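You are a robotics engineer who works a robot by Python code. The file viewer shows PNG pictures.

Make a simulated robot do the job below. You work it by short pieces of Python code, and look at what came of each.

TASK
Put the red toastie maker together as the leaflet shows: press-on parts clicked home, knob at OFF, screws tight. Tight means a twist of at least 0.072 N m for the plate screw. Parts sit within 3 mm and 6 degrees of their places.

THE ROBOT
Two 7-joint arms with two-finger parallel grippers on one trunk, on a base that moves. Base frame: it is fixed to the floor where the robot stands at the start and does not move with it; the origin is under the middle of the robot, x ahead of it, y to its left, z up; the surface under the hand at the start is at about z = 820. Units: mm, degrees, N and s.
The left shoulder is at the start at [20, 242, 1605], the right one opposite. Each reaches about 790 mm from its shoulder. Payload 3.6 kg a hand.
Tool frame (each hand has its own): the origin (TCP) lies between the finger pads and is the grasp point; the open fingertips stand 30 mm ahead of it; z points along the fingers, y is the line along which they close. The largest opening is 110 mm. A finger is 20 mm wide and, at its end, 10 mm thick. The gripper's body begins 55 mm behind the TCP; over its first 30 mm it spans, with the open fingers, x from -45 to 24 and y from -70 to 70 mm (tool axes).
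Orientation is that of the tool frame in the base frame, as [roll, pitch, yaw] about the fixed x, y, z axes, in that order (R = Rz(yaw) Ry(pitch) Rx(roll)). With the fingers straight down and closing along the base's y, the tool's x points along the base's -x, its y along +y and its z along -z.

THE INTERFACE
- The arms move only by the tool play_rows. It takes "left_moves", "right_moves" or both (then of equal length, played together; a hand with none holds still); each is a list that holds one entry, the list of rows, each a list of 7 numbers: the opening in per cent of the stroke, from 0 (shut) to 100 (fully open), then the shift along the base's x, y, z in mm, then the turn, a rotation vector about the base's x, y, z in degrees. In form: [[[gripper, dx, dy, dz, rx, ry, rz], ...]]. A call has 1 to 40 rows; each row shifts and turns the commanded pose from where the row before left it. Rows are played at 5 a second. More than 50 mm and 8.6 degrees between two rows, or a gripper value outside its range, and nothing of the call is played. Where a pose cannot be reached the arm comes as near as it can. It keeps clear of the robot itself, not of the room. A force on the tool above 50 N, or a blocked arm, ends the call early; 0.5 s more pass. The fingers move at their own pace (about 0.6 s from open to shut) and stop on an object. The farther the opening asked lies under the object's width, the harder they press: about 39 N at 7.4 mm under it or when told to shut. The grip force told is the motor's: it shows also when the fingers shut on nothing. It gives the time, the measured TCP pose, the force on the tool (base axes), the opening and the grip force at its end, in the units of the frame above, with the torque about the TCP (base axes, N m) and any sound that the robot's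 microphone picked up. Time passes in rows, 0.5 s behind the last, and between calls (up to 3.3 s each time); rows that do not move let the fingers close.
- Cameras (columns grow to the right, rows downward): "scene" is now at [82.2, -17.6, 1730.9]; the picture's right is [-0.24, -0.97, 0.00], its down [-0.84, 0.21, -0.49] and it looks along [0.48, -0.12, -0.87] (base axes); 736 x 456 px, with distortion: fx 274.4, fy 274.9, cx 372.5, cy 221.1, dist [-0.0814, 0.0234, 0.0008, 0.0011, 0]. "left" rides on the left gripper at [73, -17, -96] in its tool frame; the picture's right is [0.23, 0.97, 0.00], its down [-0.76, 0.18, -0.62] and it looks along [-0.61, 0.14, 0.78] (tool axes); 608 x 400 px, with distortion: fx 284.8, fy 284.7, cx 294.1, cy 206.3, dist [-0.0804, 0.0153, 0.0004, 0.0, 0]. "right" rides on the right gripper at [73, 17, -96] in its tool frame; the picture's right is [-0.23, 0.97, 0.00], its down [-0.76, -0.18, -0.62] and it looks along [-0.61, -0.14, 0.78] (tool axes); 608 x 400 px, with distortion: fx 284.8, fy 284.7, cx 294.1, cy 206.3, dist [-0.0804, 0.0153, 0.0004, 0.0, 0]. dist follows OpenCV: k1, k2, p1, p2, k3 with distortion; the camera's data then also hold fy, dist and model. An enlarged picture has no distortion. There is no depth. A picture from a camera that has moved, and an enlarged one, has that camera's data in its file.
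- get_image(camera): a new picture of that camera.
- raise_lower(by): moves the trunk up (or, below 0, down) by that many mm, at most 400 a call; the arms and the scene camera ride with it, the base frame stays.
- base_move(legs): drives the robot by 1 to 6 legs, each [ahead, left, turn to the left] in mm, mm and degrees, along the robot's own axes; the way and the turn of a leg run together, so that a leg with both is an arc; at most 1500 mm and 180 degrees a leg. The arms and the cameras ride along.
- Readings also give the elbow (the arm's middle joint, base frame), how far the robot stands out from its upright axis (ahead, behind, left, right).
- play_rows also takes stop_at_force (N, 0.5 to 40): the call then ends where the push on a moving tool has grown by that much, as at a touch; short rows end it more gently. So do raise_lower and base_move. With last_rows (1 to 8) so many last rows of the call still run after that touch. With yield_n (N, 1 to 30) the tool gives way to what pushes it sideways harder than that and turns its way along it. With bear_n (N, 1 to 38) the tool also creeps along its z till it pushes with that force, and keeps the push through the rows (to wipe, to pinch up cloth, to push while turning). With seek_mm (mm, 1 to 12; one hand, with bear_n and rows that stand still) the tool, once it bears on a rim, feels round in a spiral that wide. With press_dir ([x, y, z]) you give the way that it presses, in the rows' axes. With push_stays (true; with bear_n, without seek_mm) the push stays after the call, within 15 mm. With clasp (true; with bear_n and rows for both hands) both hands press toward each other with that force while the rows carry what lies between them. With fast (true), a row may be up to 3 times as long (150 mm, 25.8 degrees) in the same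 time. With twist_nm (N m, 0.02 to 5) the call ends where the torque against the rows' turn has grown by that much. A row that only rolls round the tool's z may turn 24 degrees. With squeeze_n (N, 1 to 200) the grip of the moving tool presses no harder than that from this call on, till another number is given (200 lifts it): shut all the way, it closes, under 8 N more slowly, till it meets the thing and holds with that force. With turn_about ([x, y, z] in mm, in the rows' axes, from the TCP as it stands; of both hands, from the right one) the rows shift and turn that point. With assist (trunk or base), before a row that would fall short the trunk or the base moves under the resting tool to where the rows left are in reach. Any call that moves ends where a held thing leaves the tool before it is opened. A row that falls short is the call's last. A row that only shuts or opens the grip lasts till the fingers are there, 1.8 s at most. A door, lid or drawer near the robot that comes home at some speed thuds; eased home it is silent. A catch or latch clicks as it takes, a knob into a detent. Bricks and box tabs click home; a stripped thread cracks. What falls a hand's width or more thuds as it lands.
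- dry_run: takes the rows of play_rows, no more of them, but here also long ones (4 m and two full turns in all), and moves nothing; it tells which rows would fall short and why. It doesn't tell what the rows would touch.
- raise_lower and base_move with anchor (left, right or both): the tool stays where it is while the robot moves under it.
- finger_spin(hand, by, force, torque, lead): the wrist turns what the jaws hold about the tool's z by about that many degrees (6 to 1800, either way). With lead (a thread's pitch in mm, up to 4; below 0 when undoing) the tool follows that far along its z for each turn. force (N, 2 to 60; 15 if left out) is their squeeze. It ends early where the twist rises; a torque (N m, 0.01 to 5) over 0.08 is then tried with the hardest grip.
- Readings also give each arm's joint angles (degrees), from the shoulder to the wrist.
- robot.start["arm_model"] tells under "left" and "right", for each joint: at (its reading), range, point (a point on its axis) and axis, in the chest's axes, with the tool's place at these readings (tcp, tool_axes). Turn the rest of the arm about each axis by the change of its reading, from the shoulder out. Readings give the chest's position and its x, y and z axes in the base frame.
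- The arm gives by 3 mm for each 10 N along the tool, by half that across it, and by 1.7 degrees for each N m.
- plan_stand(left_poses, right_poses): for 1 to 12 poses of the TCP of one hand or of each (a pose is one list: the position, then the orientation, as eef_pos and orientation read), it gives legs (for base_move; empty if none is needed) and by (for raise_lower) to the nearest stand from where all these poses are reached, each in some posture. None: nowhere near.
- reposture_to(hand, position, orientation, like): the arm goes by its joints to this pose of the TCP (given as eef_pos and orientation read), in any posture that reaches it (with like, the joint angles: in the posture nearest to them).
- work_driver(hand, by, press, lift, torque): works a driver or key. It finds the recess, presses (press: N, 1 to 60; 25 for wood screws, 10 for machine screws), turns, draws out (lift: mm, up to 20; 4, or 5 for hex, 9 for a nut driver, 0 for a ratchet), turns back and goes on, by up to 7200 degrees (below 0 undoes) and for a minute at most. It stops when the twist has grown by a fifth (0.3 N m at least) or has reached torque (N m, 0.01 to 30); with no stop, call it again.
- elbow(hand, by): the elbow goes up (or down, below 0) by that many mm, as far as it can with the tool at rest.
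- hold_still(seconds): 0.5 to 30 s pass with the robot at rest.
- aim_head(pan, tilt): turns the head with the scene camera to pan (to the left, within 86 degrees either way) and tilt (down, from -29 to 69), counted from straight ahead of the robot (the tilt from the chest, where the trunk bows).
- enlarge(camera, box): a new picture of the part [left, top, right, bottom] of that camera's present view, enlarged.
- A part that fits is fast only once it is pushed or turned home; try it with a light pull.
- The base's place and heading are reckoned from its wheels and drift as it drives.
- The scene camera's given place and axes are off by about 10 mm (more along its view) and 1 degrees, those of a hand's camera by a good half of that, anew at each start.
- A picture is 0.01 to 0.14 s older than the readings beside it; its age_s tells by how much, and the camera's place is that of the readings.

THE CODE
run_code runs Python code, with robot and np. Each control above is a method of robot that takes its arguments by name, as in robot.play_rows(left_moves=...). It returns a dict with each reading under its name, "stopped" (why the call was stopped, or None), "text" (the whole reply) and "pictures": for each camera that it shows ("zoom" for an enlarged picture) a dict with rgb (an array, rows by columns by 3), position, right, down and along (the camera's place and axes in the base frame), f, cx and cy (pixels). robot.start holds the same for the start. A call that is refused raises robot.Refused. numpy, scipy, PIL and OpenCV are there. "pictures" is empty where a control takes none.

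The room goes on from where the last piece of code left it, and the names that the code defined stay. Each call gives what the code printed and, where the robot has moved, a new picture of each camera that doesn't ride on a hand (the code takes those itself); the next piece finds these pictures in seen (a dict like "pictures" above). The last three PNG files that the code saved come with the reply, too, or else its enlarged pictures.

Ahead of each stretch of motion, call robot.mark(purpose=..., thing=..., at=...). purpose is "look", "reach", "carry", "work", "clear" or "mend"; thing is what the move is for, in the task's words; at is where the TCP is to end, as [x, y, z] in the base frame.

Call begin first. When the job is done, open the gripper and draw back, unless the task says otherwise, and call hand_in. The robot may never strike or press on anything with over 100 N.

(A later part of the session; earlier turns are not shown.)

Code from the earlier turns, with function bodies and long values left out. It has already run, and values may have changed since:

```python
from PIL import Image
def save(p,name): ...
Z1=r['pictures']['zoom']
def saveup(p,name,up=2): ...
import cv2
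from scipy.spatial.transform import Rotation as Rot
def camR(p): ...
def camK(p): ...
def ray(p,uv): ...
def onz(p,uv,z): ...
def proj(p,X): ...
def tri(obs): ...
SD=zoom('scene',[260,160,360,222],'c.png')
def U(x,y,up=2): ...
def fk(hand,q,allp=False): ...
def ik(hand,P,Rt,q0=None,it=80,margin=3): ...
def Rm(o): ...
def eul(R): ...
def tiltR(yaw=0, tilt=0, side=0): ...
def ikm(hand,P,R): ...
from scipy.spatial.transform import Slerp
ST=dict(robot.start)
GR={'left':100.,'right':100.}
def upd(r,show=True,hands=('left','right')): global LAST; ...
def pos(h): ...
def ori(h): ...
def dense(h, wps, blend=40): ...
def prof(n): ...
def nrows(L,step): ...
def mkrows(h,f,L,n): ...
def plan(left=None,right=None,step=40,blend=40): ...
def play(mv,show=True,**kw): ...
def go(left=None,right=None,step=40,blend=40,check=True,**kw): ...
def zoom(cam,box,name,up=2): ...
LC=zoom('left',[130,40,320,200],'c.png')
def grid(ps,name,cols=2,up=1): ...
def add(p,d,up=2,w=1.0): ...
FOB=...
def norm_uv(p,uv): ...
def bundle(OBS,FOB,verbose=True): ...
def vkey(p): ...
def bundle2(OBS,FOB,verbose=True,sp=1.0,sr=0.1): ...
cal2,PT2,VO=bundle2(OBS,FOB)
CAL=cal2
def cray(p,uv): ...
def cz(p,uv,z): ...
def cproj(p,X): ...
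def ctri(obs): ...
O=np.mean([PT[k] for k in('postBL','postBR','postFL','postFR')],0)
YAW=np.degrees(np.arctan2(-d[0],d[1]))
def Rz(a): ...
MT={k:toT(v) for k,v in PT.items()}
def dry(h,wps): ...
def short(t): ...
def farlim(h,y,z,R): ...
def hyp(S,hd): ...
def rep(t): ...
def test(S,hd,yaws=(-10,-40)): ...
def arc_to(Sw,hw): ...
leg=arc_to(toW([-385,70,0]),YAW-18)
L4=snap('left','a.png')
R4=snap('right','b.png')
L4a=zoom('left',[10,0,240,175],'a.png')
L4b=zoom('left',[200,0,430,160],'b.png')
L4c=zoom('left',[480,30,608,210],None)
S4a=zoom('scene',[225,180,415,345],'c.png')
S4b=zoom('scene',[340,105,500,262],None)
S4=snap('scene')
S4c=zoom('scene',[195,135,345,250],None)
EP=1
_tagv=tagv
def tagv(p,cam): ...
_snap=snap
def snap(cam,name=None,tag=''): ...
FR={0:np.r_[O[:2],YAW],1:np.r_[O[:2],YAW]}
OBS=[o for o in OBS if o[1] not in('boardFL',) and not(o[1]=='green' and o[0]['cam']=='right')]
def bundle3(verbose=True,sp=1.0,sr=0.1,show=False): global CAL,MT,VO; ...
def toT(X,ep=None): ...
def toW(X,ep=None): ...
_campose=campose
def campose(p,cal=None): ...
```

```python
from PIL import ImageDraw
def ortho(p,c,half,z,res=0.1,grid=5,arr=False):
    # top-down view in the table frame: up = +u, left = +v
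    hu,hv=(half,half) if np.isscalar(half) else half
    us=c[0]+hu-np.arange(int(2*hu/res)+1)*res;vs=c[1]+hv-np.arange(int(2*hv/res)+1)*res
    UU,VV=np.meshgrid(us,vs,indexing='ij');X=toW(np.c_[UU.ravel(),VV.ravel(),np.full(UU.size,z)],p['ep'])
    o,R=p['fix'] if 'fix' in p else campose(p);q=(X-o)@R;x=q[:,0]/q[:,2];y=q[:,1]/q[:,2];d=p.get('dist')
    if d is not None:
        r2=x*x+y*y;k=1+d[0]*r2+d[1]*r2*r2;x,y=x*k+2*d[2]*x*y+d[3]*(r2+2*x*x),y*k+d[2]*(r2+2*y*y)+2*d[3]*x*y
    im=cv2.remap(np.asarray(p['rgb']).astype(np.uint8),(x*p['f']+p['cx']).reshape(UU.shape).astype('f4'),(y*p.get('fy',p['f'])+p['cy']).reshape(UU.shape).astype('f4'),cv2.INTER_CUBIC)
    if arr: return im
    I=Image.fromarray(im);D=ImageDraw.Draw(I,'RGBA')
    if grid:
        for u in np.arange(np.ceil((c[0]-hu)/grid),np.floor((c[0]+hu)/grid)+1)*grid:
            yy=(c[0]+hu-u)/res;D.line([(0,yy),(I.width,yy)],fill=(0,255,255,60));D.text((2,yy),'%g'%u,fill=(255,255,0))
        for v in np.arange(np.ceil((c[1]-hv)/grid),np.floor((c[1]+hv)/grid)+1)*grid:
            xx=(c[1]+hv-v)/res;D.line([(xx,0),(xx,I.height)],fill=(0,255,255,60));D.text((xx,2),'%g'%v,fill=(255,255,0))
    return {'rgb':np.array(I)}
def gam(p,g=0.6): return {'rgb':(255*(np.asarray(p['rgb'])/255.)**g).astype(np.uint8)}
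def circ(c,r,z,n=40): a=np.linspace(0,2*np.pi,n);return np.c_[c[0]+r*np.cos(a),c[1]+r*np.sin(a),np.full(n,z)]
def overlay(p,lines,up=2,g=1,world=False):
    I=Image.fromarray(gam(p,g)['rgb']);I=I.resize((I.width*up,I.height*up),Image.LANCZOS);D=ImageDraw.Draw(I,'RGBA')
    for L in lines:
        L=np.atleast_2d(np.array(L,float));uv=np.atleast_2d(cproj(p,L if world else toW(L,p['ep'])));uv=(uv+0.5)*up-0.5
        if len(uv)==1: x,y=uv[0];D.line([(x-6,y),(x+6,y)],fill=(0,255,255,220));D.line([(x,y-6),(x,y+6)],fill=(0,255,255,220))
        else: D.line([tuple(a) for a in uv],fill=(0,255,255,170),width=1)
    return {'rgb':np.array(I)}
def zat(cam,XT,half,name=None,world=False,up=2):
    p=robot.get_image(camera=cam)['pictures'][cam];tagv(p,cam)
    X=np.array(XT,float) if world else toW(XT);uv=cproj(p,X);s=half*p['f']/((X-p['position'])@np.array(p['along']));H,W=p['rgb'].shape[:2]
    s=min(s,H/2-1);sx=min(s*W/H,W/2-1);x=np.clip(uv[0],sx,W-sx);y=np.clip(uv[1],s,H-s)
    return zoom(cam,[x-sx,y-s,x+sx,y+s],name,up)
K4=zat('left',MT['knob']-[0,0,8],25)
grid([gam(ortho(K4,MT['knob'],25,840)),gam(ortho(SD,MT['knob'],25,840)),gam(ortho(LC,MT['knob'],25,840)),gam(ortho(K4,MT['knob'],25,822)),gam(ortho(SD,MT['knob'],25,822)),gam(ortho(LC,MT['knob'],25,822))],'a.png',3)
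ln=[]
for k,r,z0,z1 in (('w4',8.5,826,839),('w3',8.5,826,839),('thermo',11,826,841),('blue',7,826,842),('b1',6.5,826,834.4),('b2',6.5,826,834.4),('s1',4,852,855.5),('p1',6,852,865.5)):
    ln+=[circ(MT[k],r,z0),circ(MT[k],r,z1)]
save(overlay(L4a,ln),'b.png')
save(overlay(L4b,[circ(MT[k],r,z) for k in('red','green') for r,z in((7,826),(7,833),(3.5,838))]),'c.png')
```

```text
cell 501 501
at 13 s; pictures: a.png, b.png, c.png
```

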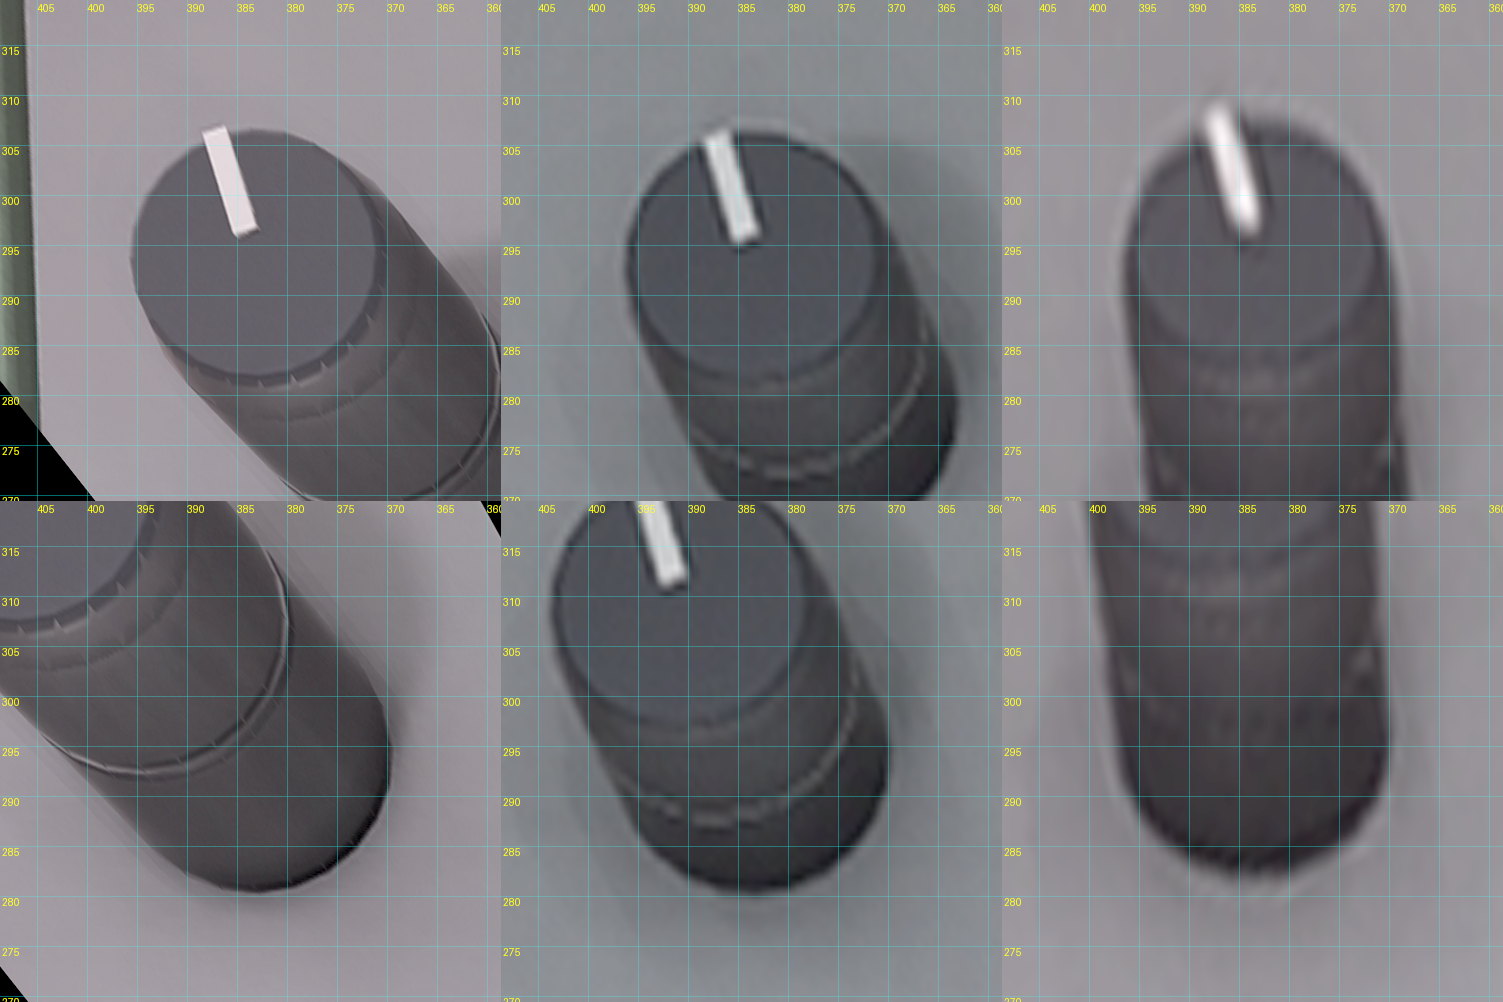

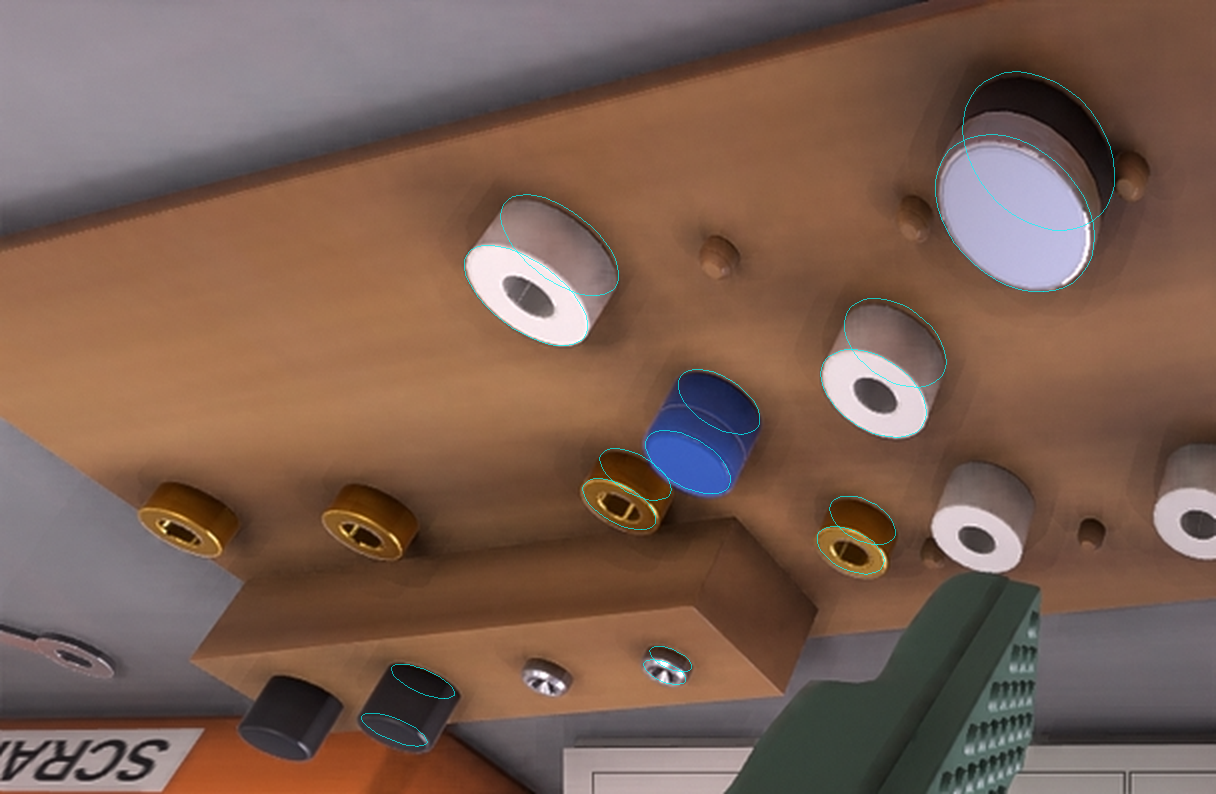

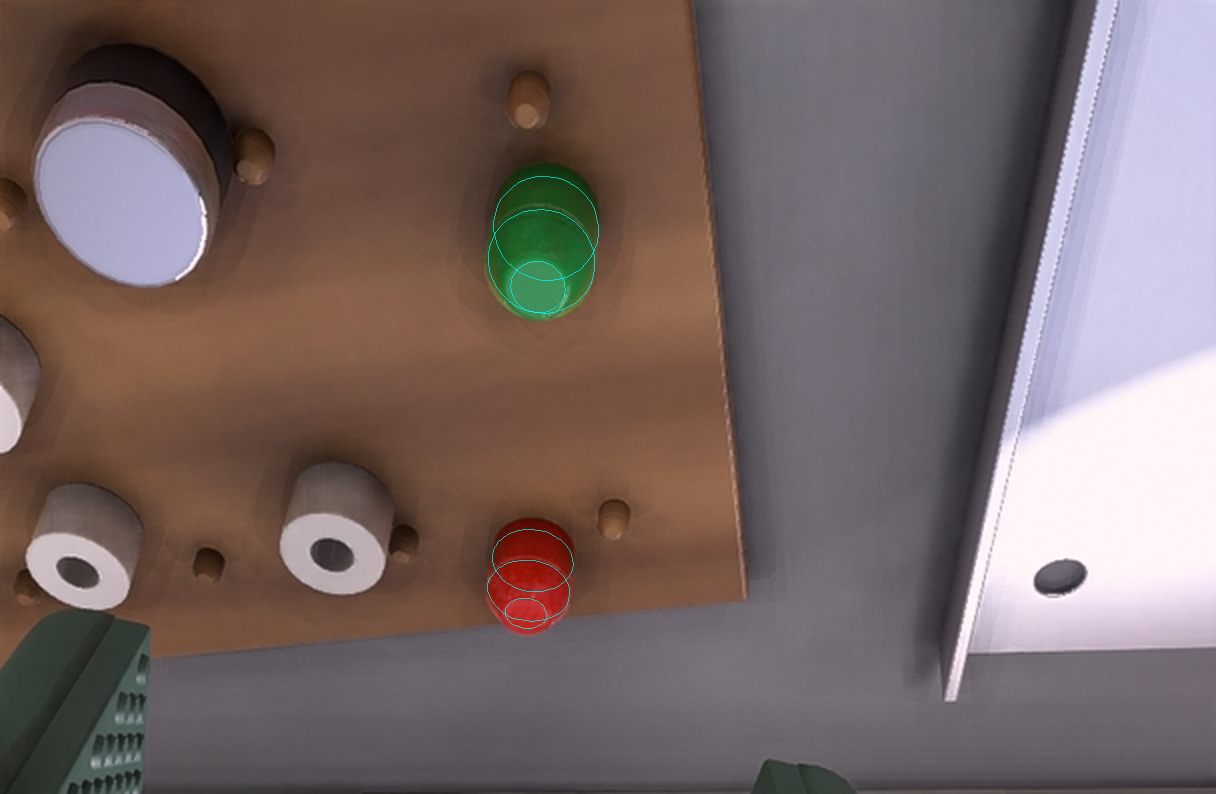

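```python
# leaflet corners
for nm,ob in (('BL',[(Z1,(172,418)),(L4,U(992,325))]),('TL',[(Z1,(103,59)),(S4,(-2,66))]),('TR',[(Z1,(626,29)),(S4,(243,13))]),('BR',[(Z1,(628,387)),(S4,(301,176))])):
    Z1['cam']='scene';Z1['ep']=0
    A=np.zeros((3,3));b=np.zeros(3)
    for p,uv in ob:
        o,v=cray(p,uv);o=toT(o,p['ep']);v=v@Rz(FR[p['ep']][2]);M=np.eye(3)-np.outer(v,v);A+=M;b+=M@o
    print(nm,np.linalg.solve(A,b))
def TR(yaw=0,tilt=0,side=0): return tiltR(yaw+FR[EP][2],tilt,side)
def W(X,yaw=None,tilt=0,g=None,side=0): return (toW(X),None if yaw is None else TR(yaw,tilt,side),None if g is None else g/1.1)
KN=np.array([294.2,383.4,840])
for y in (-20,-30,-45):
    print(y,rep(dry('left',[W([294,383,895],y)[:2],W([298,385,857],y)[:2],W([250,330,930],y)[:2],W([0,0,940],y-17)[:2],W([-108,-78,910],y-17)[:2],W([-112,-80,885],y-17)[:2]])))
```

```text
BL [286.12 321.9  824.71]
TL [ 407.49  308.07 1109.84]
TR [ 451.44  -94.02 1083.47]
BR [-519.01   41.67 1705.85]
-20 ok
-30 ok
-45 ok
at 13 s; pictures: scene
```

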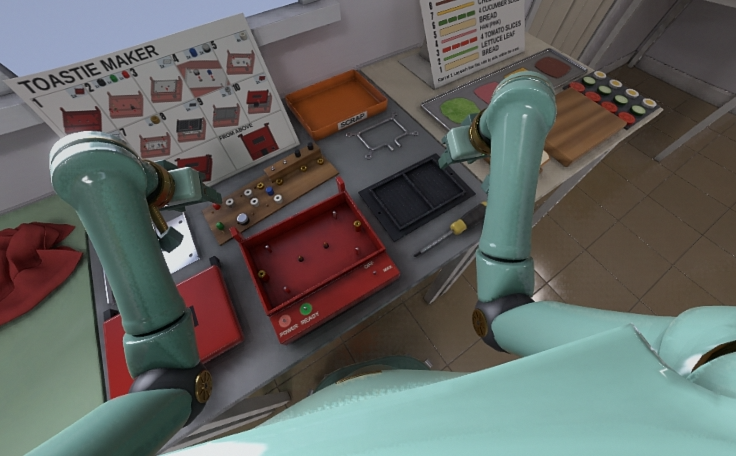

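```python
CMD={'left':None,'right':None}
_pos,_ori=pos,ori
def cpos(h): return _pos(h) if CMD[h] is None else CMD[h][0]
def cori(h): return _ori(h) if CMD[h] is None else CMD[h][1]
def dense(h,wps,blend=40):
    P=[cpos(h)];R=[cori(h)];G=[GR[h]]
    for w in wps:
        w=list(w)+[None]*(3-len(w))
        P.append(np.array(w[0],float));R.append(R[-1] if w[1] is None else w[1]);G.append(G[-1] if w[2] is None else w[2])
    seg=[max(np.linalg.norm(P[i+1]-P[i]),5.5*np.degrees(Rot.from_matrix(R[i+1]@R[i].T).magnitude()),1e-3) for i in range(len(P)-1)]
    s=np.r_[0,np.cumsum(seg)];P=np.array(P)
    sl=Slerp(s,Rot.from_matrix(np.array(R)))
    def lin(x): return np.array([np.interp(x,s,P[:,k]) for k in range(3)])
    def f(x):
        x=min(max(x,0),s[-1]);p=lin(x)
        for i in range(1,len(s)-1):
            b=min(blend,0.45*seg[i-1],0.45*seg[i])
            if abs(x-s[i])<b:
                t=(x-s[i]+b)/(2*b);p=(1-t)**2*lin(s[i]-b)+2*t*(1-t)*P[i]+t*t*lin(s[i]+b)
        return p,sl(x).as_matrix(),float(np.interp(x,s,G))
    return f,s[-1]
def mkrows(h,f,L,n):
    p0,R0_=cpos(h),cori(h);rows=[]
    for x in prof(n):
        p,R,g=f(x*L);rows.append([float(np.clip(g,0,100))]+(p-p0).tolist()+Rot.from_matrix(R@R0_.T).as_rotvec(degrees=True).tolist());p0,R0_=p,R
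    return rows
def play(mv,show=True,**kw):
    pred={}
    for h in GR:
        if h+'_moves' in mv:
            p,R=cpos(h).copy(),cori(h)
            for row in mv[h+'_moves'][0]: p=p+row[1:4];R=Rot.from_rotvec(row[4:7],degrees=True).as_matrix()@R
            pred[h]=(p,R)
    r=robot.play_rows(**mv,**kw);upd(r,show,list(pred))
    for h,(p,R) in pred.items():
        GR[h]=mv[h+'_moves'][0][-1][0];d=_pos(h)-p;dr=Rot.from_matrix(_ori(h)@R.T).as_rotvec()
        if r['stopped'] or 'bear_n' in kw or 'yield_n' in kw or np.linalg.norm(d)>4.5: CMD[h]=None
        else: CMD[h]=(p+0.3*d,Rot.from_rotvec(0.3*dr).as_matrix()@R)
        if show: print('   T',toT(_pos(h)),'read-pred',d@Rz(FR[EP][2]),np.degrees(dr),'elbow',toT(ST[h+'_elbow']))
    return r
def mark(purpose,thing,XT): robot.mark(purpose=purpose,thing=thing,at=[float(v) for v in toW(XT).round(1)])
mark('reach','knob',[294.2,383.4,857])
go(left=[W([225,345,925],-32,5,45),W([294.2,383.4,892],-35,0,42)])
K5=zat('left',KN-[0,0,5],35,'a.png');L5=snap('left','b.png')
```

```text
t 16.5 stopped: None | left joints allow a turn about the tool's z of: [180.0, -200.0]
  left [916.9 184.3 890.4] [179.8   0.1 134.6] F [-0.2  0.1  0.7] T [0.01 0.   0.  ] w 41.9 g 0.2 q [  54.   30.    0.   49.   63. -123.    6.]
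   T [293.51 383.45 890.4 ] read-pred [-0.69  0.05 -1.6 ] [ 0.07 -0.21  0.16] elbow [   2.97  365.51 1063.1 ]
at 16 s; pictures: scene, a.png, b.png
```

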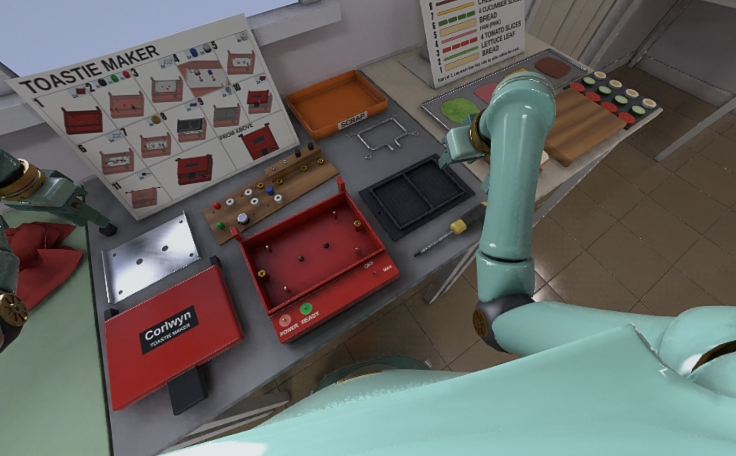

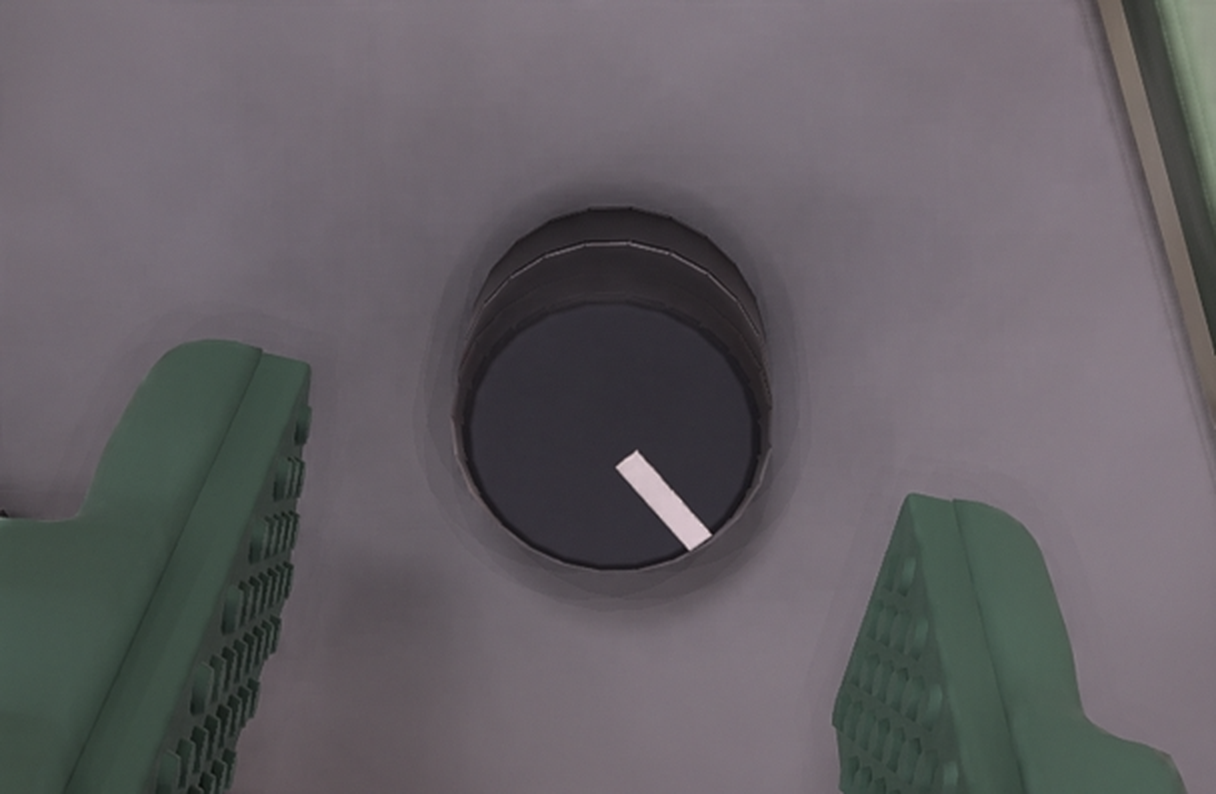

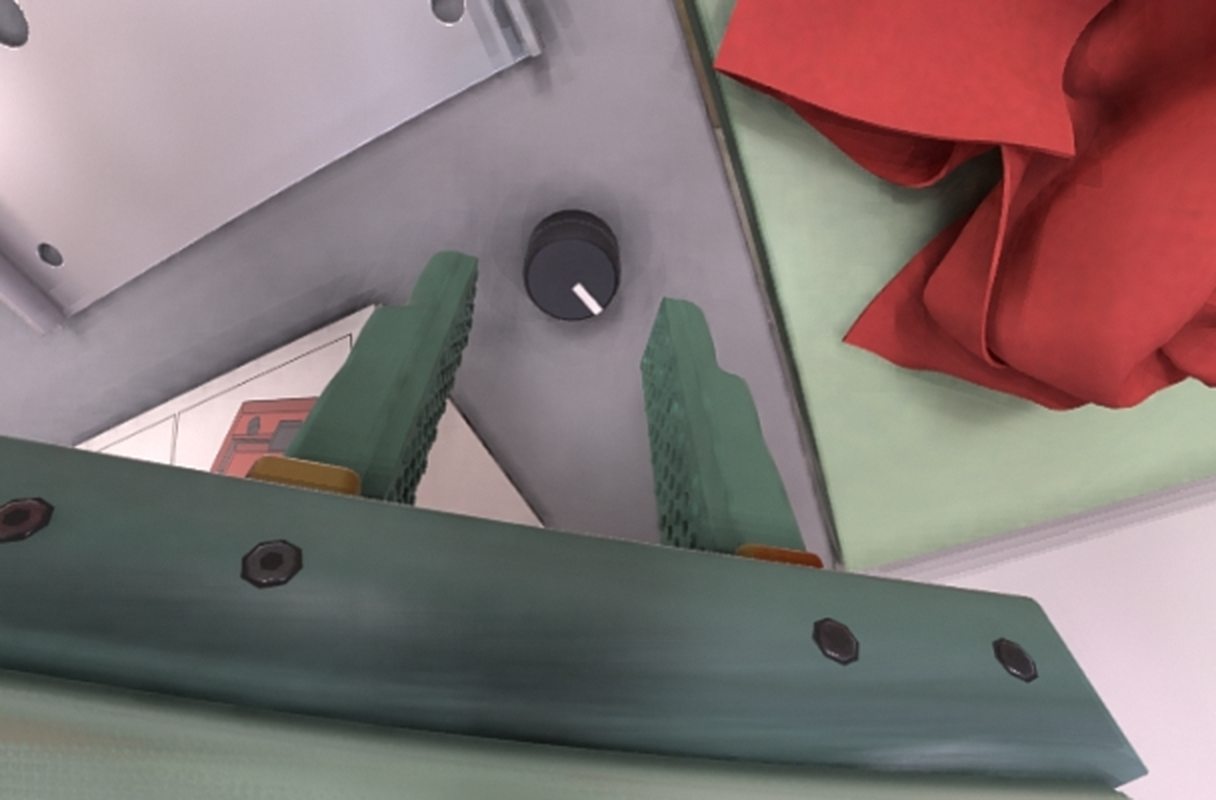

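```python
def toolpt(p,xyz): return p['P']+p['R']@np.array(xyz,float)
def intool(p,uv,zt):
    # where the ray meets the plane z=zt of the tool frame
    o,R=_campose(p);v=R@np.r_[norm_uv(p,uv),1];o=(o-p['P'])@p['R'];v=v@p['R'];return o+v*(zt-o[2])/v[2]
print('tip corners',intool(K5,U(311,363),30),intool(K5,U(909,493),30),intool(K5,U(832,722),30))
c=toT(cz(K5,U(612,435),840));print('knob',c)
a=toT(cz(K5,U(627,459),840.3));b=toT(cz(K5,U(701,543),840.3));print('pointer',np.degrees(np.arctan2(*(b-a)[[1,0]])))
print('refl',toT(cz(L5,U(50,254),824)),MT['rBR'])
grid([gam(ortho(K5,KN,20,840)),gam(ortho(K5,KN,20,822))],'a.png',2)
```

```text
tip corners [  9.44 -22.84  30.  ] [ 9.33 21.58 30.  ] [-11.7   21.72  30.  ]
knob [294.57 383.54 840.  ]
pointer 16.614196760219766
refl [229.8 232.9 824. ] [228.3  230.98 824.41]
cell 401 401
at 16 s; pictures: a.png
```

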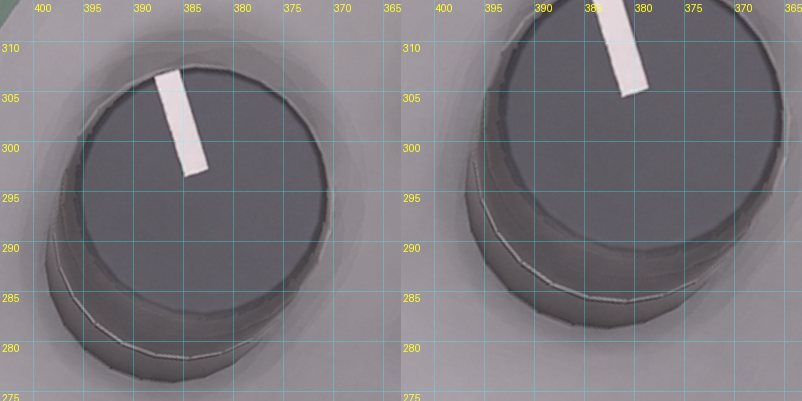

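```python
def dW(dT): return np.array(dT,float)@Rz(FR[EP][2]).T
def relrows(h,wps,step=20,blend=10):
    # wps: list of (delta in table axes from the present pose, R or None, opening mm or None)
    w=[(cpos(h)+dW(a[0]),a[1] if len(a)>1 else None,None if len(a)<3 or a[2] is None else a[2]/1.1) for a in wps]
    return plan(**{h:w},step=step,blend=blend)
def addrow(mv,h,g,d=(0,0,0),n=1):
    for i in range(n): mv[h+'_moves'][0].append([g/1.1]+dW(d).tolist()+[0,0,0])
    return mv
mv=relrows('left',[([1.1,0.7,-10],),([1.1,0.7,-33.6],)],step=14)
addrow(mv,'left',0)
play(mv)
K6=zoom('left',[200,90,380,240],'a.png')
```

```text
t 18.0 stopped: None | left joints allow a turn about the tool's z of: [170.0, -190.0]
  left [919.3 181.7 858.2] [179.9   0.  134.6] F [-0.1  0.1  1.4] T [ 0.04 -0.02 -0.05] w 26.8 g 38.8 q [  55.   30.   -3.   41.   58. -112.   -0.]
   T [296.34 381.33 858.2 ] read-pred [ 1.25 -2.78  0.28] [ 0.05 -0.01  0.11] elbow [   6.99  360.87 1060.8 ]
at 18 s; pictures: scene, a.png
```

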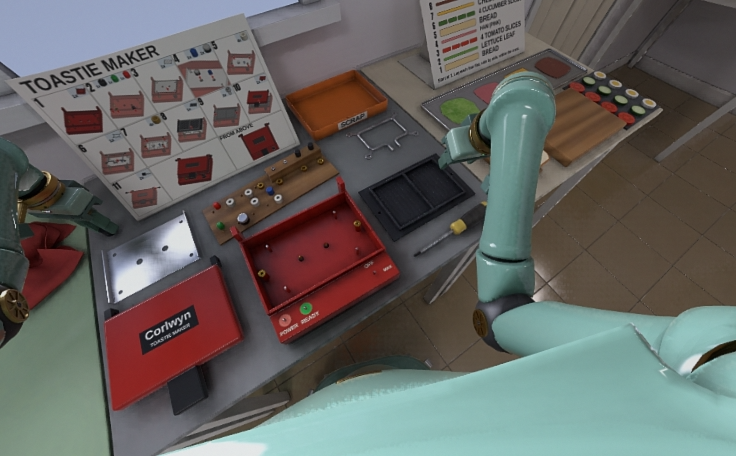

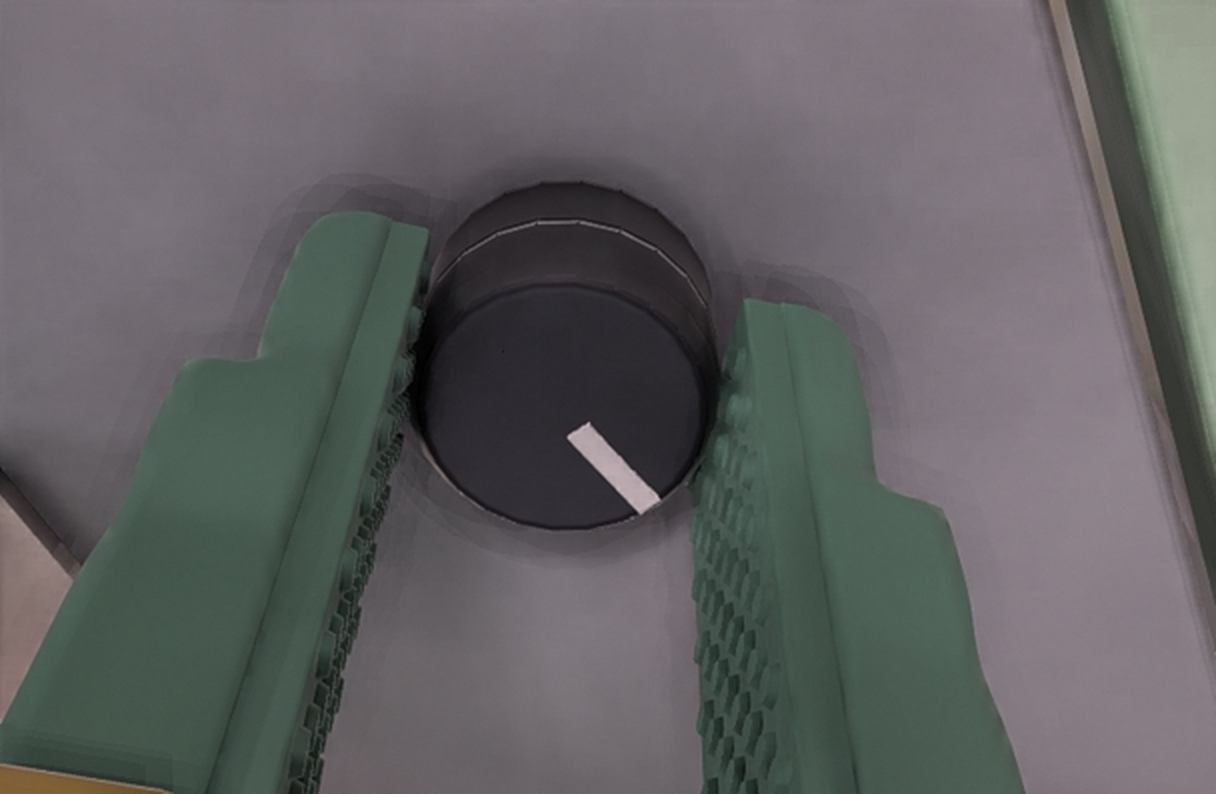

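```python
print('tips',intool(K6,U(430,230),30),intool(K6,U(746,298),30))
for zt in (16,17,18,19):
    e=[intool(K6,U(*q),zt) for q in ((422,400),(706,412),(560,287),(563,527))];print(zt,np.mean(e,0),np.linalg.norm(e[0]-e[1]),np.linalg.norm(e[2]-e[3]),'bottom',intool(K6,U(568,181),zt+18))
a=intool(K6,U(578,430),17);b=intool(K6,U(651,505),17);ang=np.degrees(np.arctan2((b-a)[1],-(b-a)[0]));print('pointer vs hand',ang)
print('table edge check',toT(cz(K6,U(1130,250),822)),toT(cz(K5,U(1170,250),822)))
mark('carry','knob',[-107.7,-78.1,887])
p0=toT(cpos('left'))
go(left=[W([p0[0]-5,p0[1],905],-35),W([215,320,945],-38),W([-20,20,945],-ang),W([-107.7,-78.1,912],-ang)],blend=60)
K7=zoom('left',[190,50,410,230],'a.png');L7=snap('left','b.png')
```

```text
tips [ 10.47 -13.69  30.  ] [10.44 15.34 30.  ]
16 [ 3.41  0.31 16.  ] 24.204893726628537 23.63534152210112 bottom [15.99 -2.49 34.  ]
17 [ 2.82  0.39 17.  ] 24.42620740794577 23.851447591416004 bottom [15.58 -2.45 35.  ]
18 [ 2.22  0.46 18.  ] 24.647521089263016 24.067553660730905 bottom [15.17 -2.41 36.  ]
19 [ 1.63  0.54 19.  ] 24.868834770580253 24.283659730045795 bottom [14.76 -2.37 37.  ]
pointer vs hand 52.09896200953217
table edge check [308.38 434.2  822.  ] [304.45 432.96 822.  ]
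t 23.1 stopped: None | left joints allow a turn about the tool's z of: [290.0, -60.0]
  left [ 436.4 -195.1  911.5] [-179.9    0.4  117.4] F [ 0.4 -0.4 -0.5] T [0.02 0.01 0.04] w 26.8 g 38.8 q [  57.    1.  -78.  106.  106. -140.  114.]
   T [-109.35  -77.56  911.5 ] read-pred [-1.65  0.54 -0.5 ] [-0.4  -0.1   0.06] elbow [ -24.18  188.65 1026.9 ]
at 23 s; pictures: scene, a.png, b.png
```

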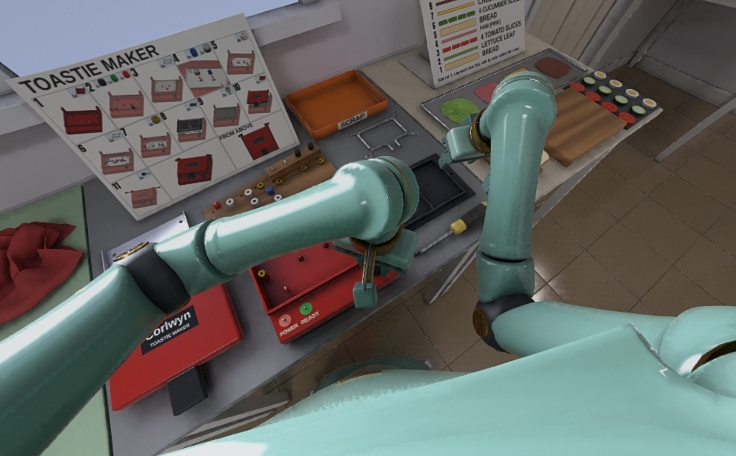

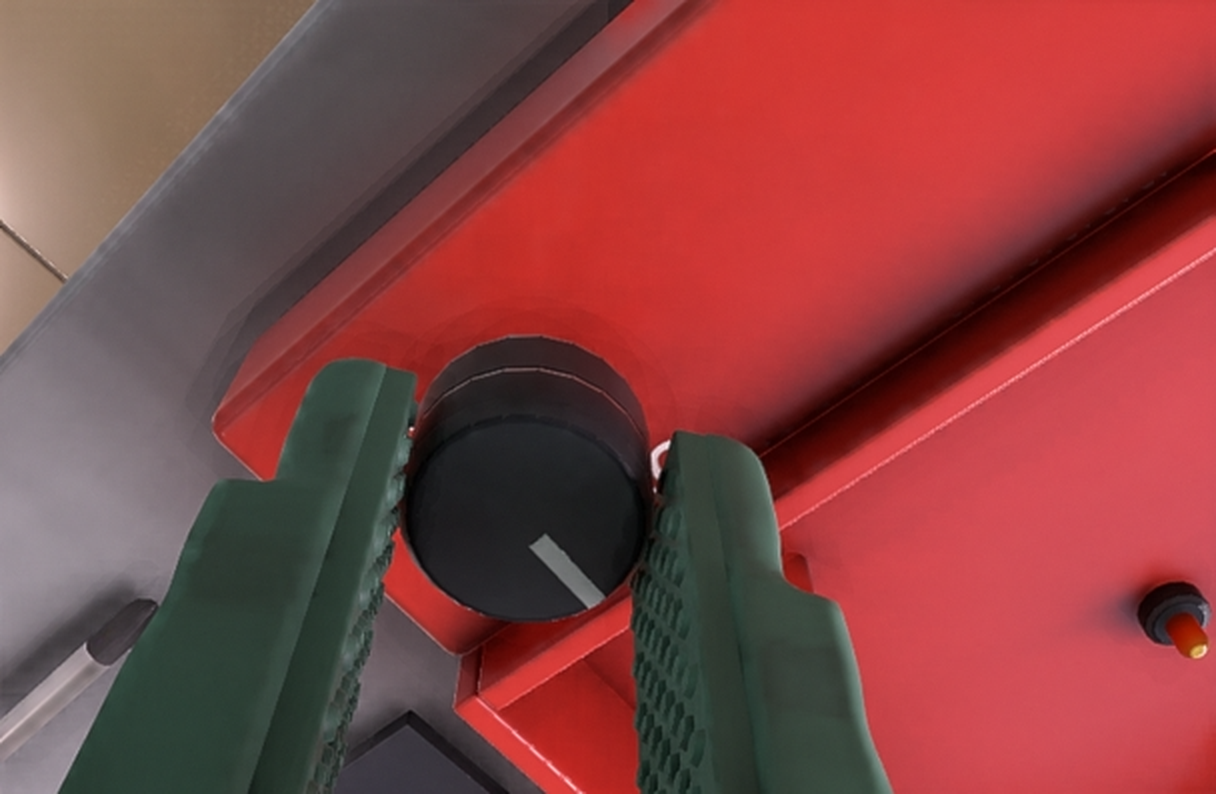

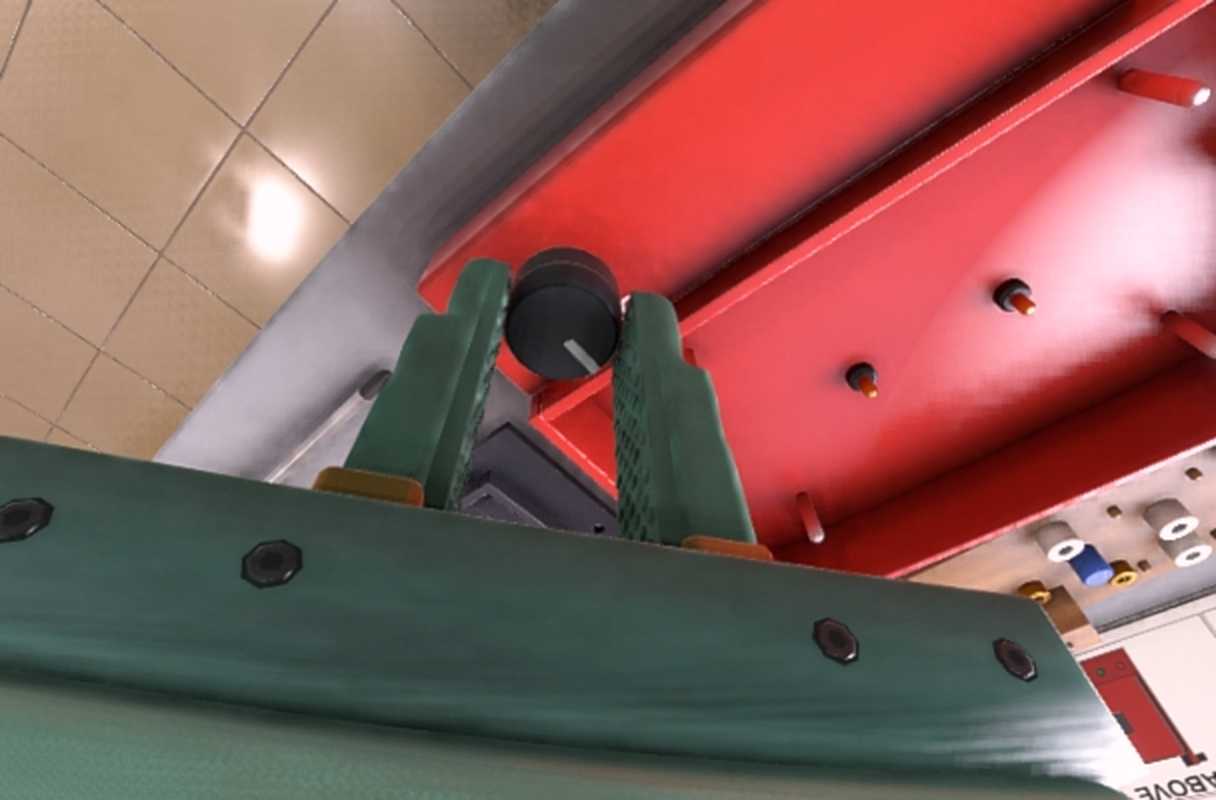

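```python
for n in 'L0 LA L1 LB LC L2 LB2 L3 LB3 L4 L4a K4 K5 L5 K6 K7 L7 R0 R1 R2 R3 R4'.split():
    p=globals()[n];print(n,(np.array(p['position'])-p['P'])@p['R'],Rot.from_matrix(p['R'].T@camR(p)).as_rotvec(degrees=True),p['position'])
r=robot.get_image(camera='left');print(r['text'],r.keys())
```

```text
L0 [ 71.93 -17.37 -95.  ] [-32.51 -25.82  73.79] [ 207.9   32.1 1199.1]
LA [ 71.93 -17.37 -95.  ] [-32.51 -25.82  73.79] [ 207.9   32.1 1199.1]
L1 [ 73.59 -16.47 -96.75] [-32.59 -25.83  73.86] [ 384.8  222.9 1154.6]
LB [ 73.59 -16.47 -96.75] [-32.59 -25.83  73.86] [ 384.8  222.9 1154.6]
LC [ 73.59 -16.47 -96.75] [-32.59 -25.83  73.86] [ 384.8  222.9 1154.6]
L2 [ 72.93 -19.09 -96.24] [-32.46 -25.69  73.76] [ 385.8  221.8 1067.6]
LB2 [ 72.93 -19.09 -96.24] [-32.46 -25.69  73.76] [ 385.8  221.8 1067.6]
L3 [ 73.16 -16.2  -97.01] [-32.43 -25.9   73.83] [382.9 223.2 998.6]
LB3 [ 73.16 -16.2  -97.01] [-32.43 -25.9   73.83] [382.9 223.2 998.6]
L4 [ 72.72 -16.63 -96.85] [-32.63 -25.91  73.8 ] [637.9  16.7 997.6]
L4a [ 72.72 -16.63 -96.85] [-32.63 -25.91  73.8 ] [637.9  16.7 997.6]
K4 [ 72.72 -16.63 -96.85] [-32.63 -25.91  73.8 ] [637.9  16.7 997.6]
K5 [ 72.54 -17.56 -96.89] [-32.51 -25.82  73.83] [853.1 223.5 987.1]
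L5 [ 72.54 -17.56 -96.89] [-32.51 -25.82  73.83] [853.1 223.5 987.1]
K6 [ 73.92 -16.12 -96.93] [-32.59 -25.9   73.86] [855.8 222.9 955.1]
K7 [ 72.66 -17.57 -97.28] [-32.35 -25.67  73.78] [ 387.2 -138.  1008.3]
L7 [ 72.66 -17.57 -97.28] [-32.35 -25.67  73.78] [ 387.2 -138.  1008.3]
R0 [ 72.43  18.1  -96.63] [-27.23 -34.29  98.79] [ 281.5 -191.  1211.3]
R1 [ 72.15  18.73 -95.63] [-27.53 -34.44  98.74] [ 362.5 -250.5 1157.7]
R2 [ 71.07  17.   -96.03] [-27.5  -34.41  98.85] [ 364.3 -252.  1067.3]
R3 [ 73.78  17.2  -96.86] [-27.46 -34.38  98.79] [ 362.8 -252.7  998.1]
R4 [ 71.59  16.7  -96.52] [-27.35 -34.39  98.83] [ 392.5 -392.3  996.7]
taken dict_keys(['stopped', 'text', 'taken', 'pictures'])
at 23 s; pictures: none, as the robot has not moved
```

```python
allp=[v for v in list(globals().values()) if isinstance(v,dict) and 'rgb' in v and 'P' in v]+[o[0] for o in OBS if 'P' in o[0]]
allp=list({id(p):p for p in allp}.values())
MNT={}
for h,m in (('left',[72.8,-17,-96.4]),('right',[72.8,17,-96.4])):
    MNT[h]=(np.array(m),Rot.from_matrix([p['R'].T@camR(p) for p in allp if p['cam']==h]).mean().as_matrix())
def regular(p):
    if p['cam']=='scene' or p.get('reg'): return p
    m,Rm_=MNT[p['cam']];Ri=camR(p)@Rm_.T;Pi=np.array(p['position'])-Ri@m
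    R=Rot.from_matrix([Ri,p['R']]).mean().as_matrix();P=(Pi+p['P'])/2
    p['P'],p['R'],p['reg']=P,R,True;C=R@Rm_
    p['position']=P+R@m;p['right'],p['down'],p['along']=C.T
    return p
for p in allp: regular(p)
def tagv(p,cam):
    _tagv(p,cam);p['ep']=EP;return regular(p)
def snap(cam,name=None,tag=''):
    p=tagv(robot.get_image(camera=cam)['pictures'][cam],cam)
    if name: saveup(p,name)
    return p
FOB+=[(K5,1,-1,U(311,363)),(K5,1,1,U(909,493)),(K5,-1,1,U(832,722)),(K6,1,-1,U(430,230)),(K6,1,1,U(746,298))]
L7a=zoom('left',[380,0,608,300],'a.png')
L7b=zoom('left',[400,120,608,300],'b.png')
print('tips',intool(K6,U(430,230),30),intool(K6,U(746,298),30),intool(K5,U(311,363),30),intool(K5,U(909,493),30),intool(K7,U(417,374),30),intool(K7,U(674,432),30))
```

```text
tips [  9.82 -14.52  30.  ] [ 9.82 14.37 30.  ] [  9.85 -22.19  30.  ] [ 9.76 22.06 30.  ] [  9.76 -14.5   30.  ] [ 9.44 14.2  30.  ]
at 23 s; pictures: a.png, b.png
```

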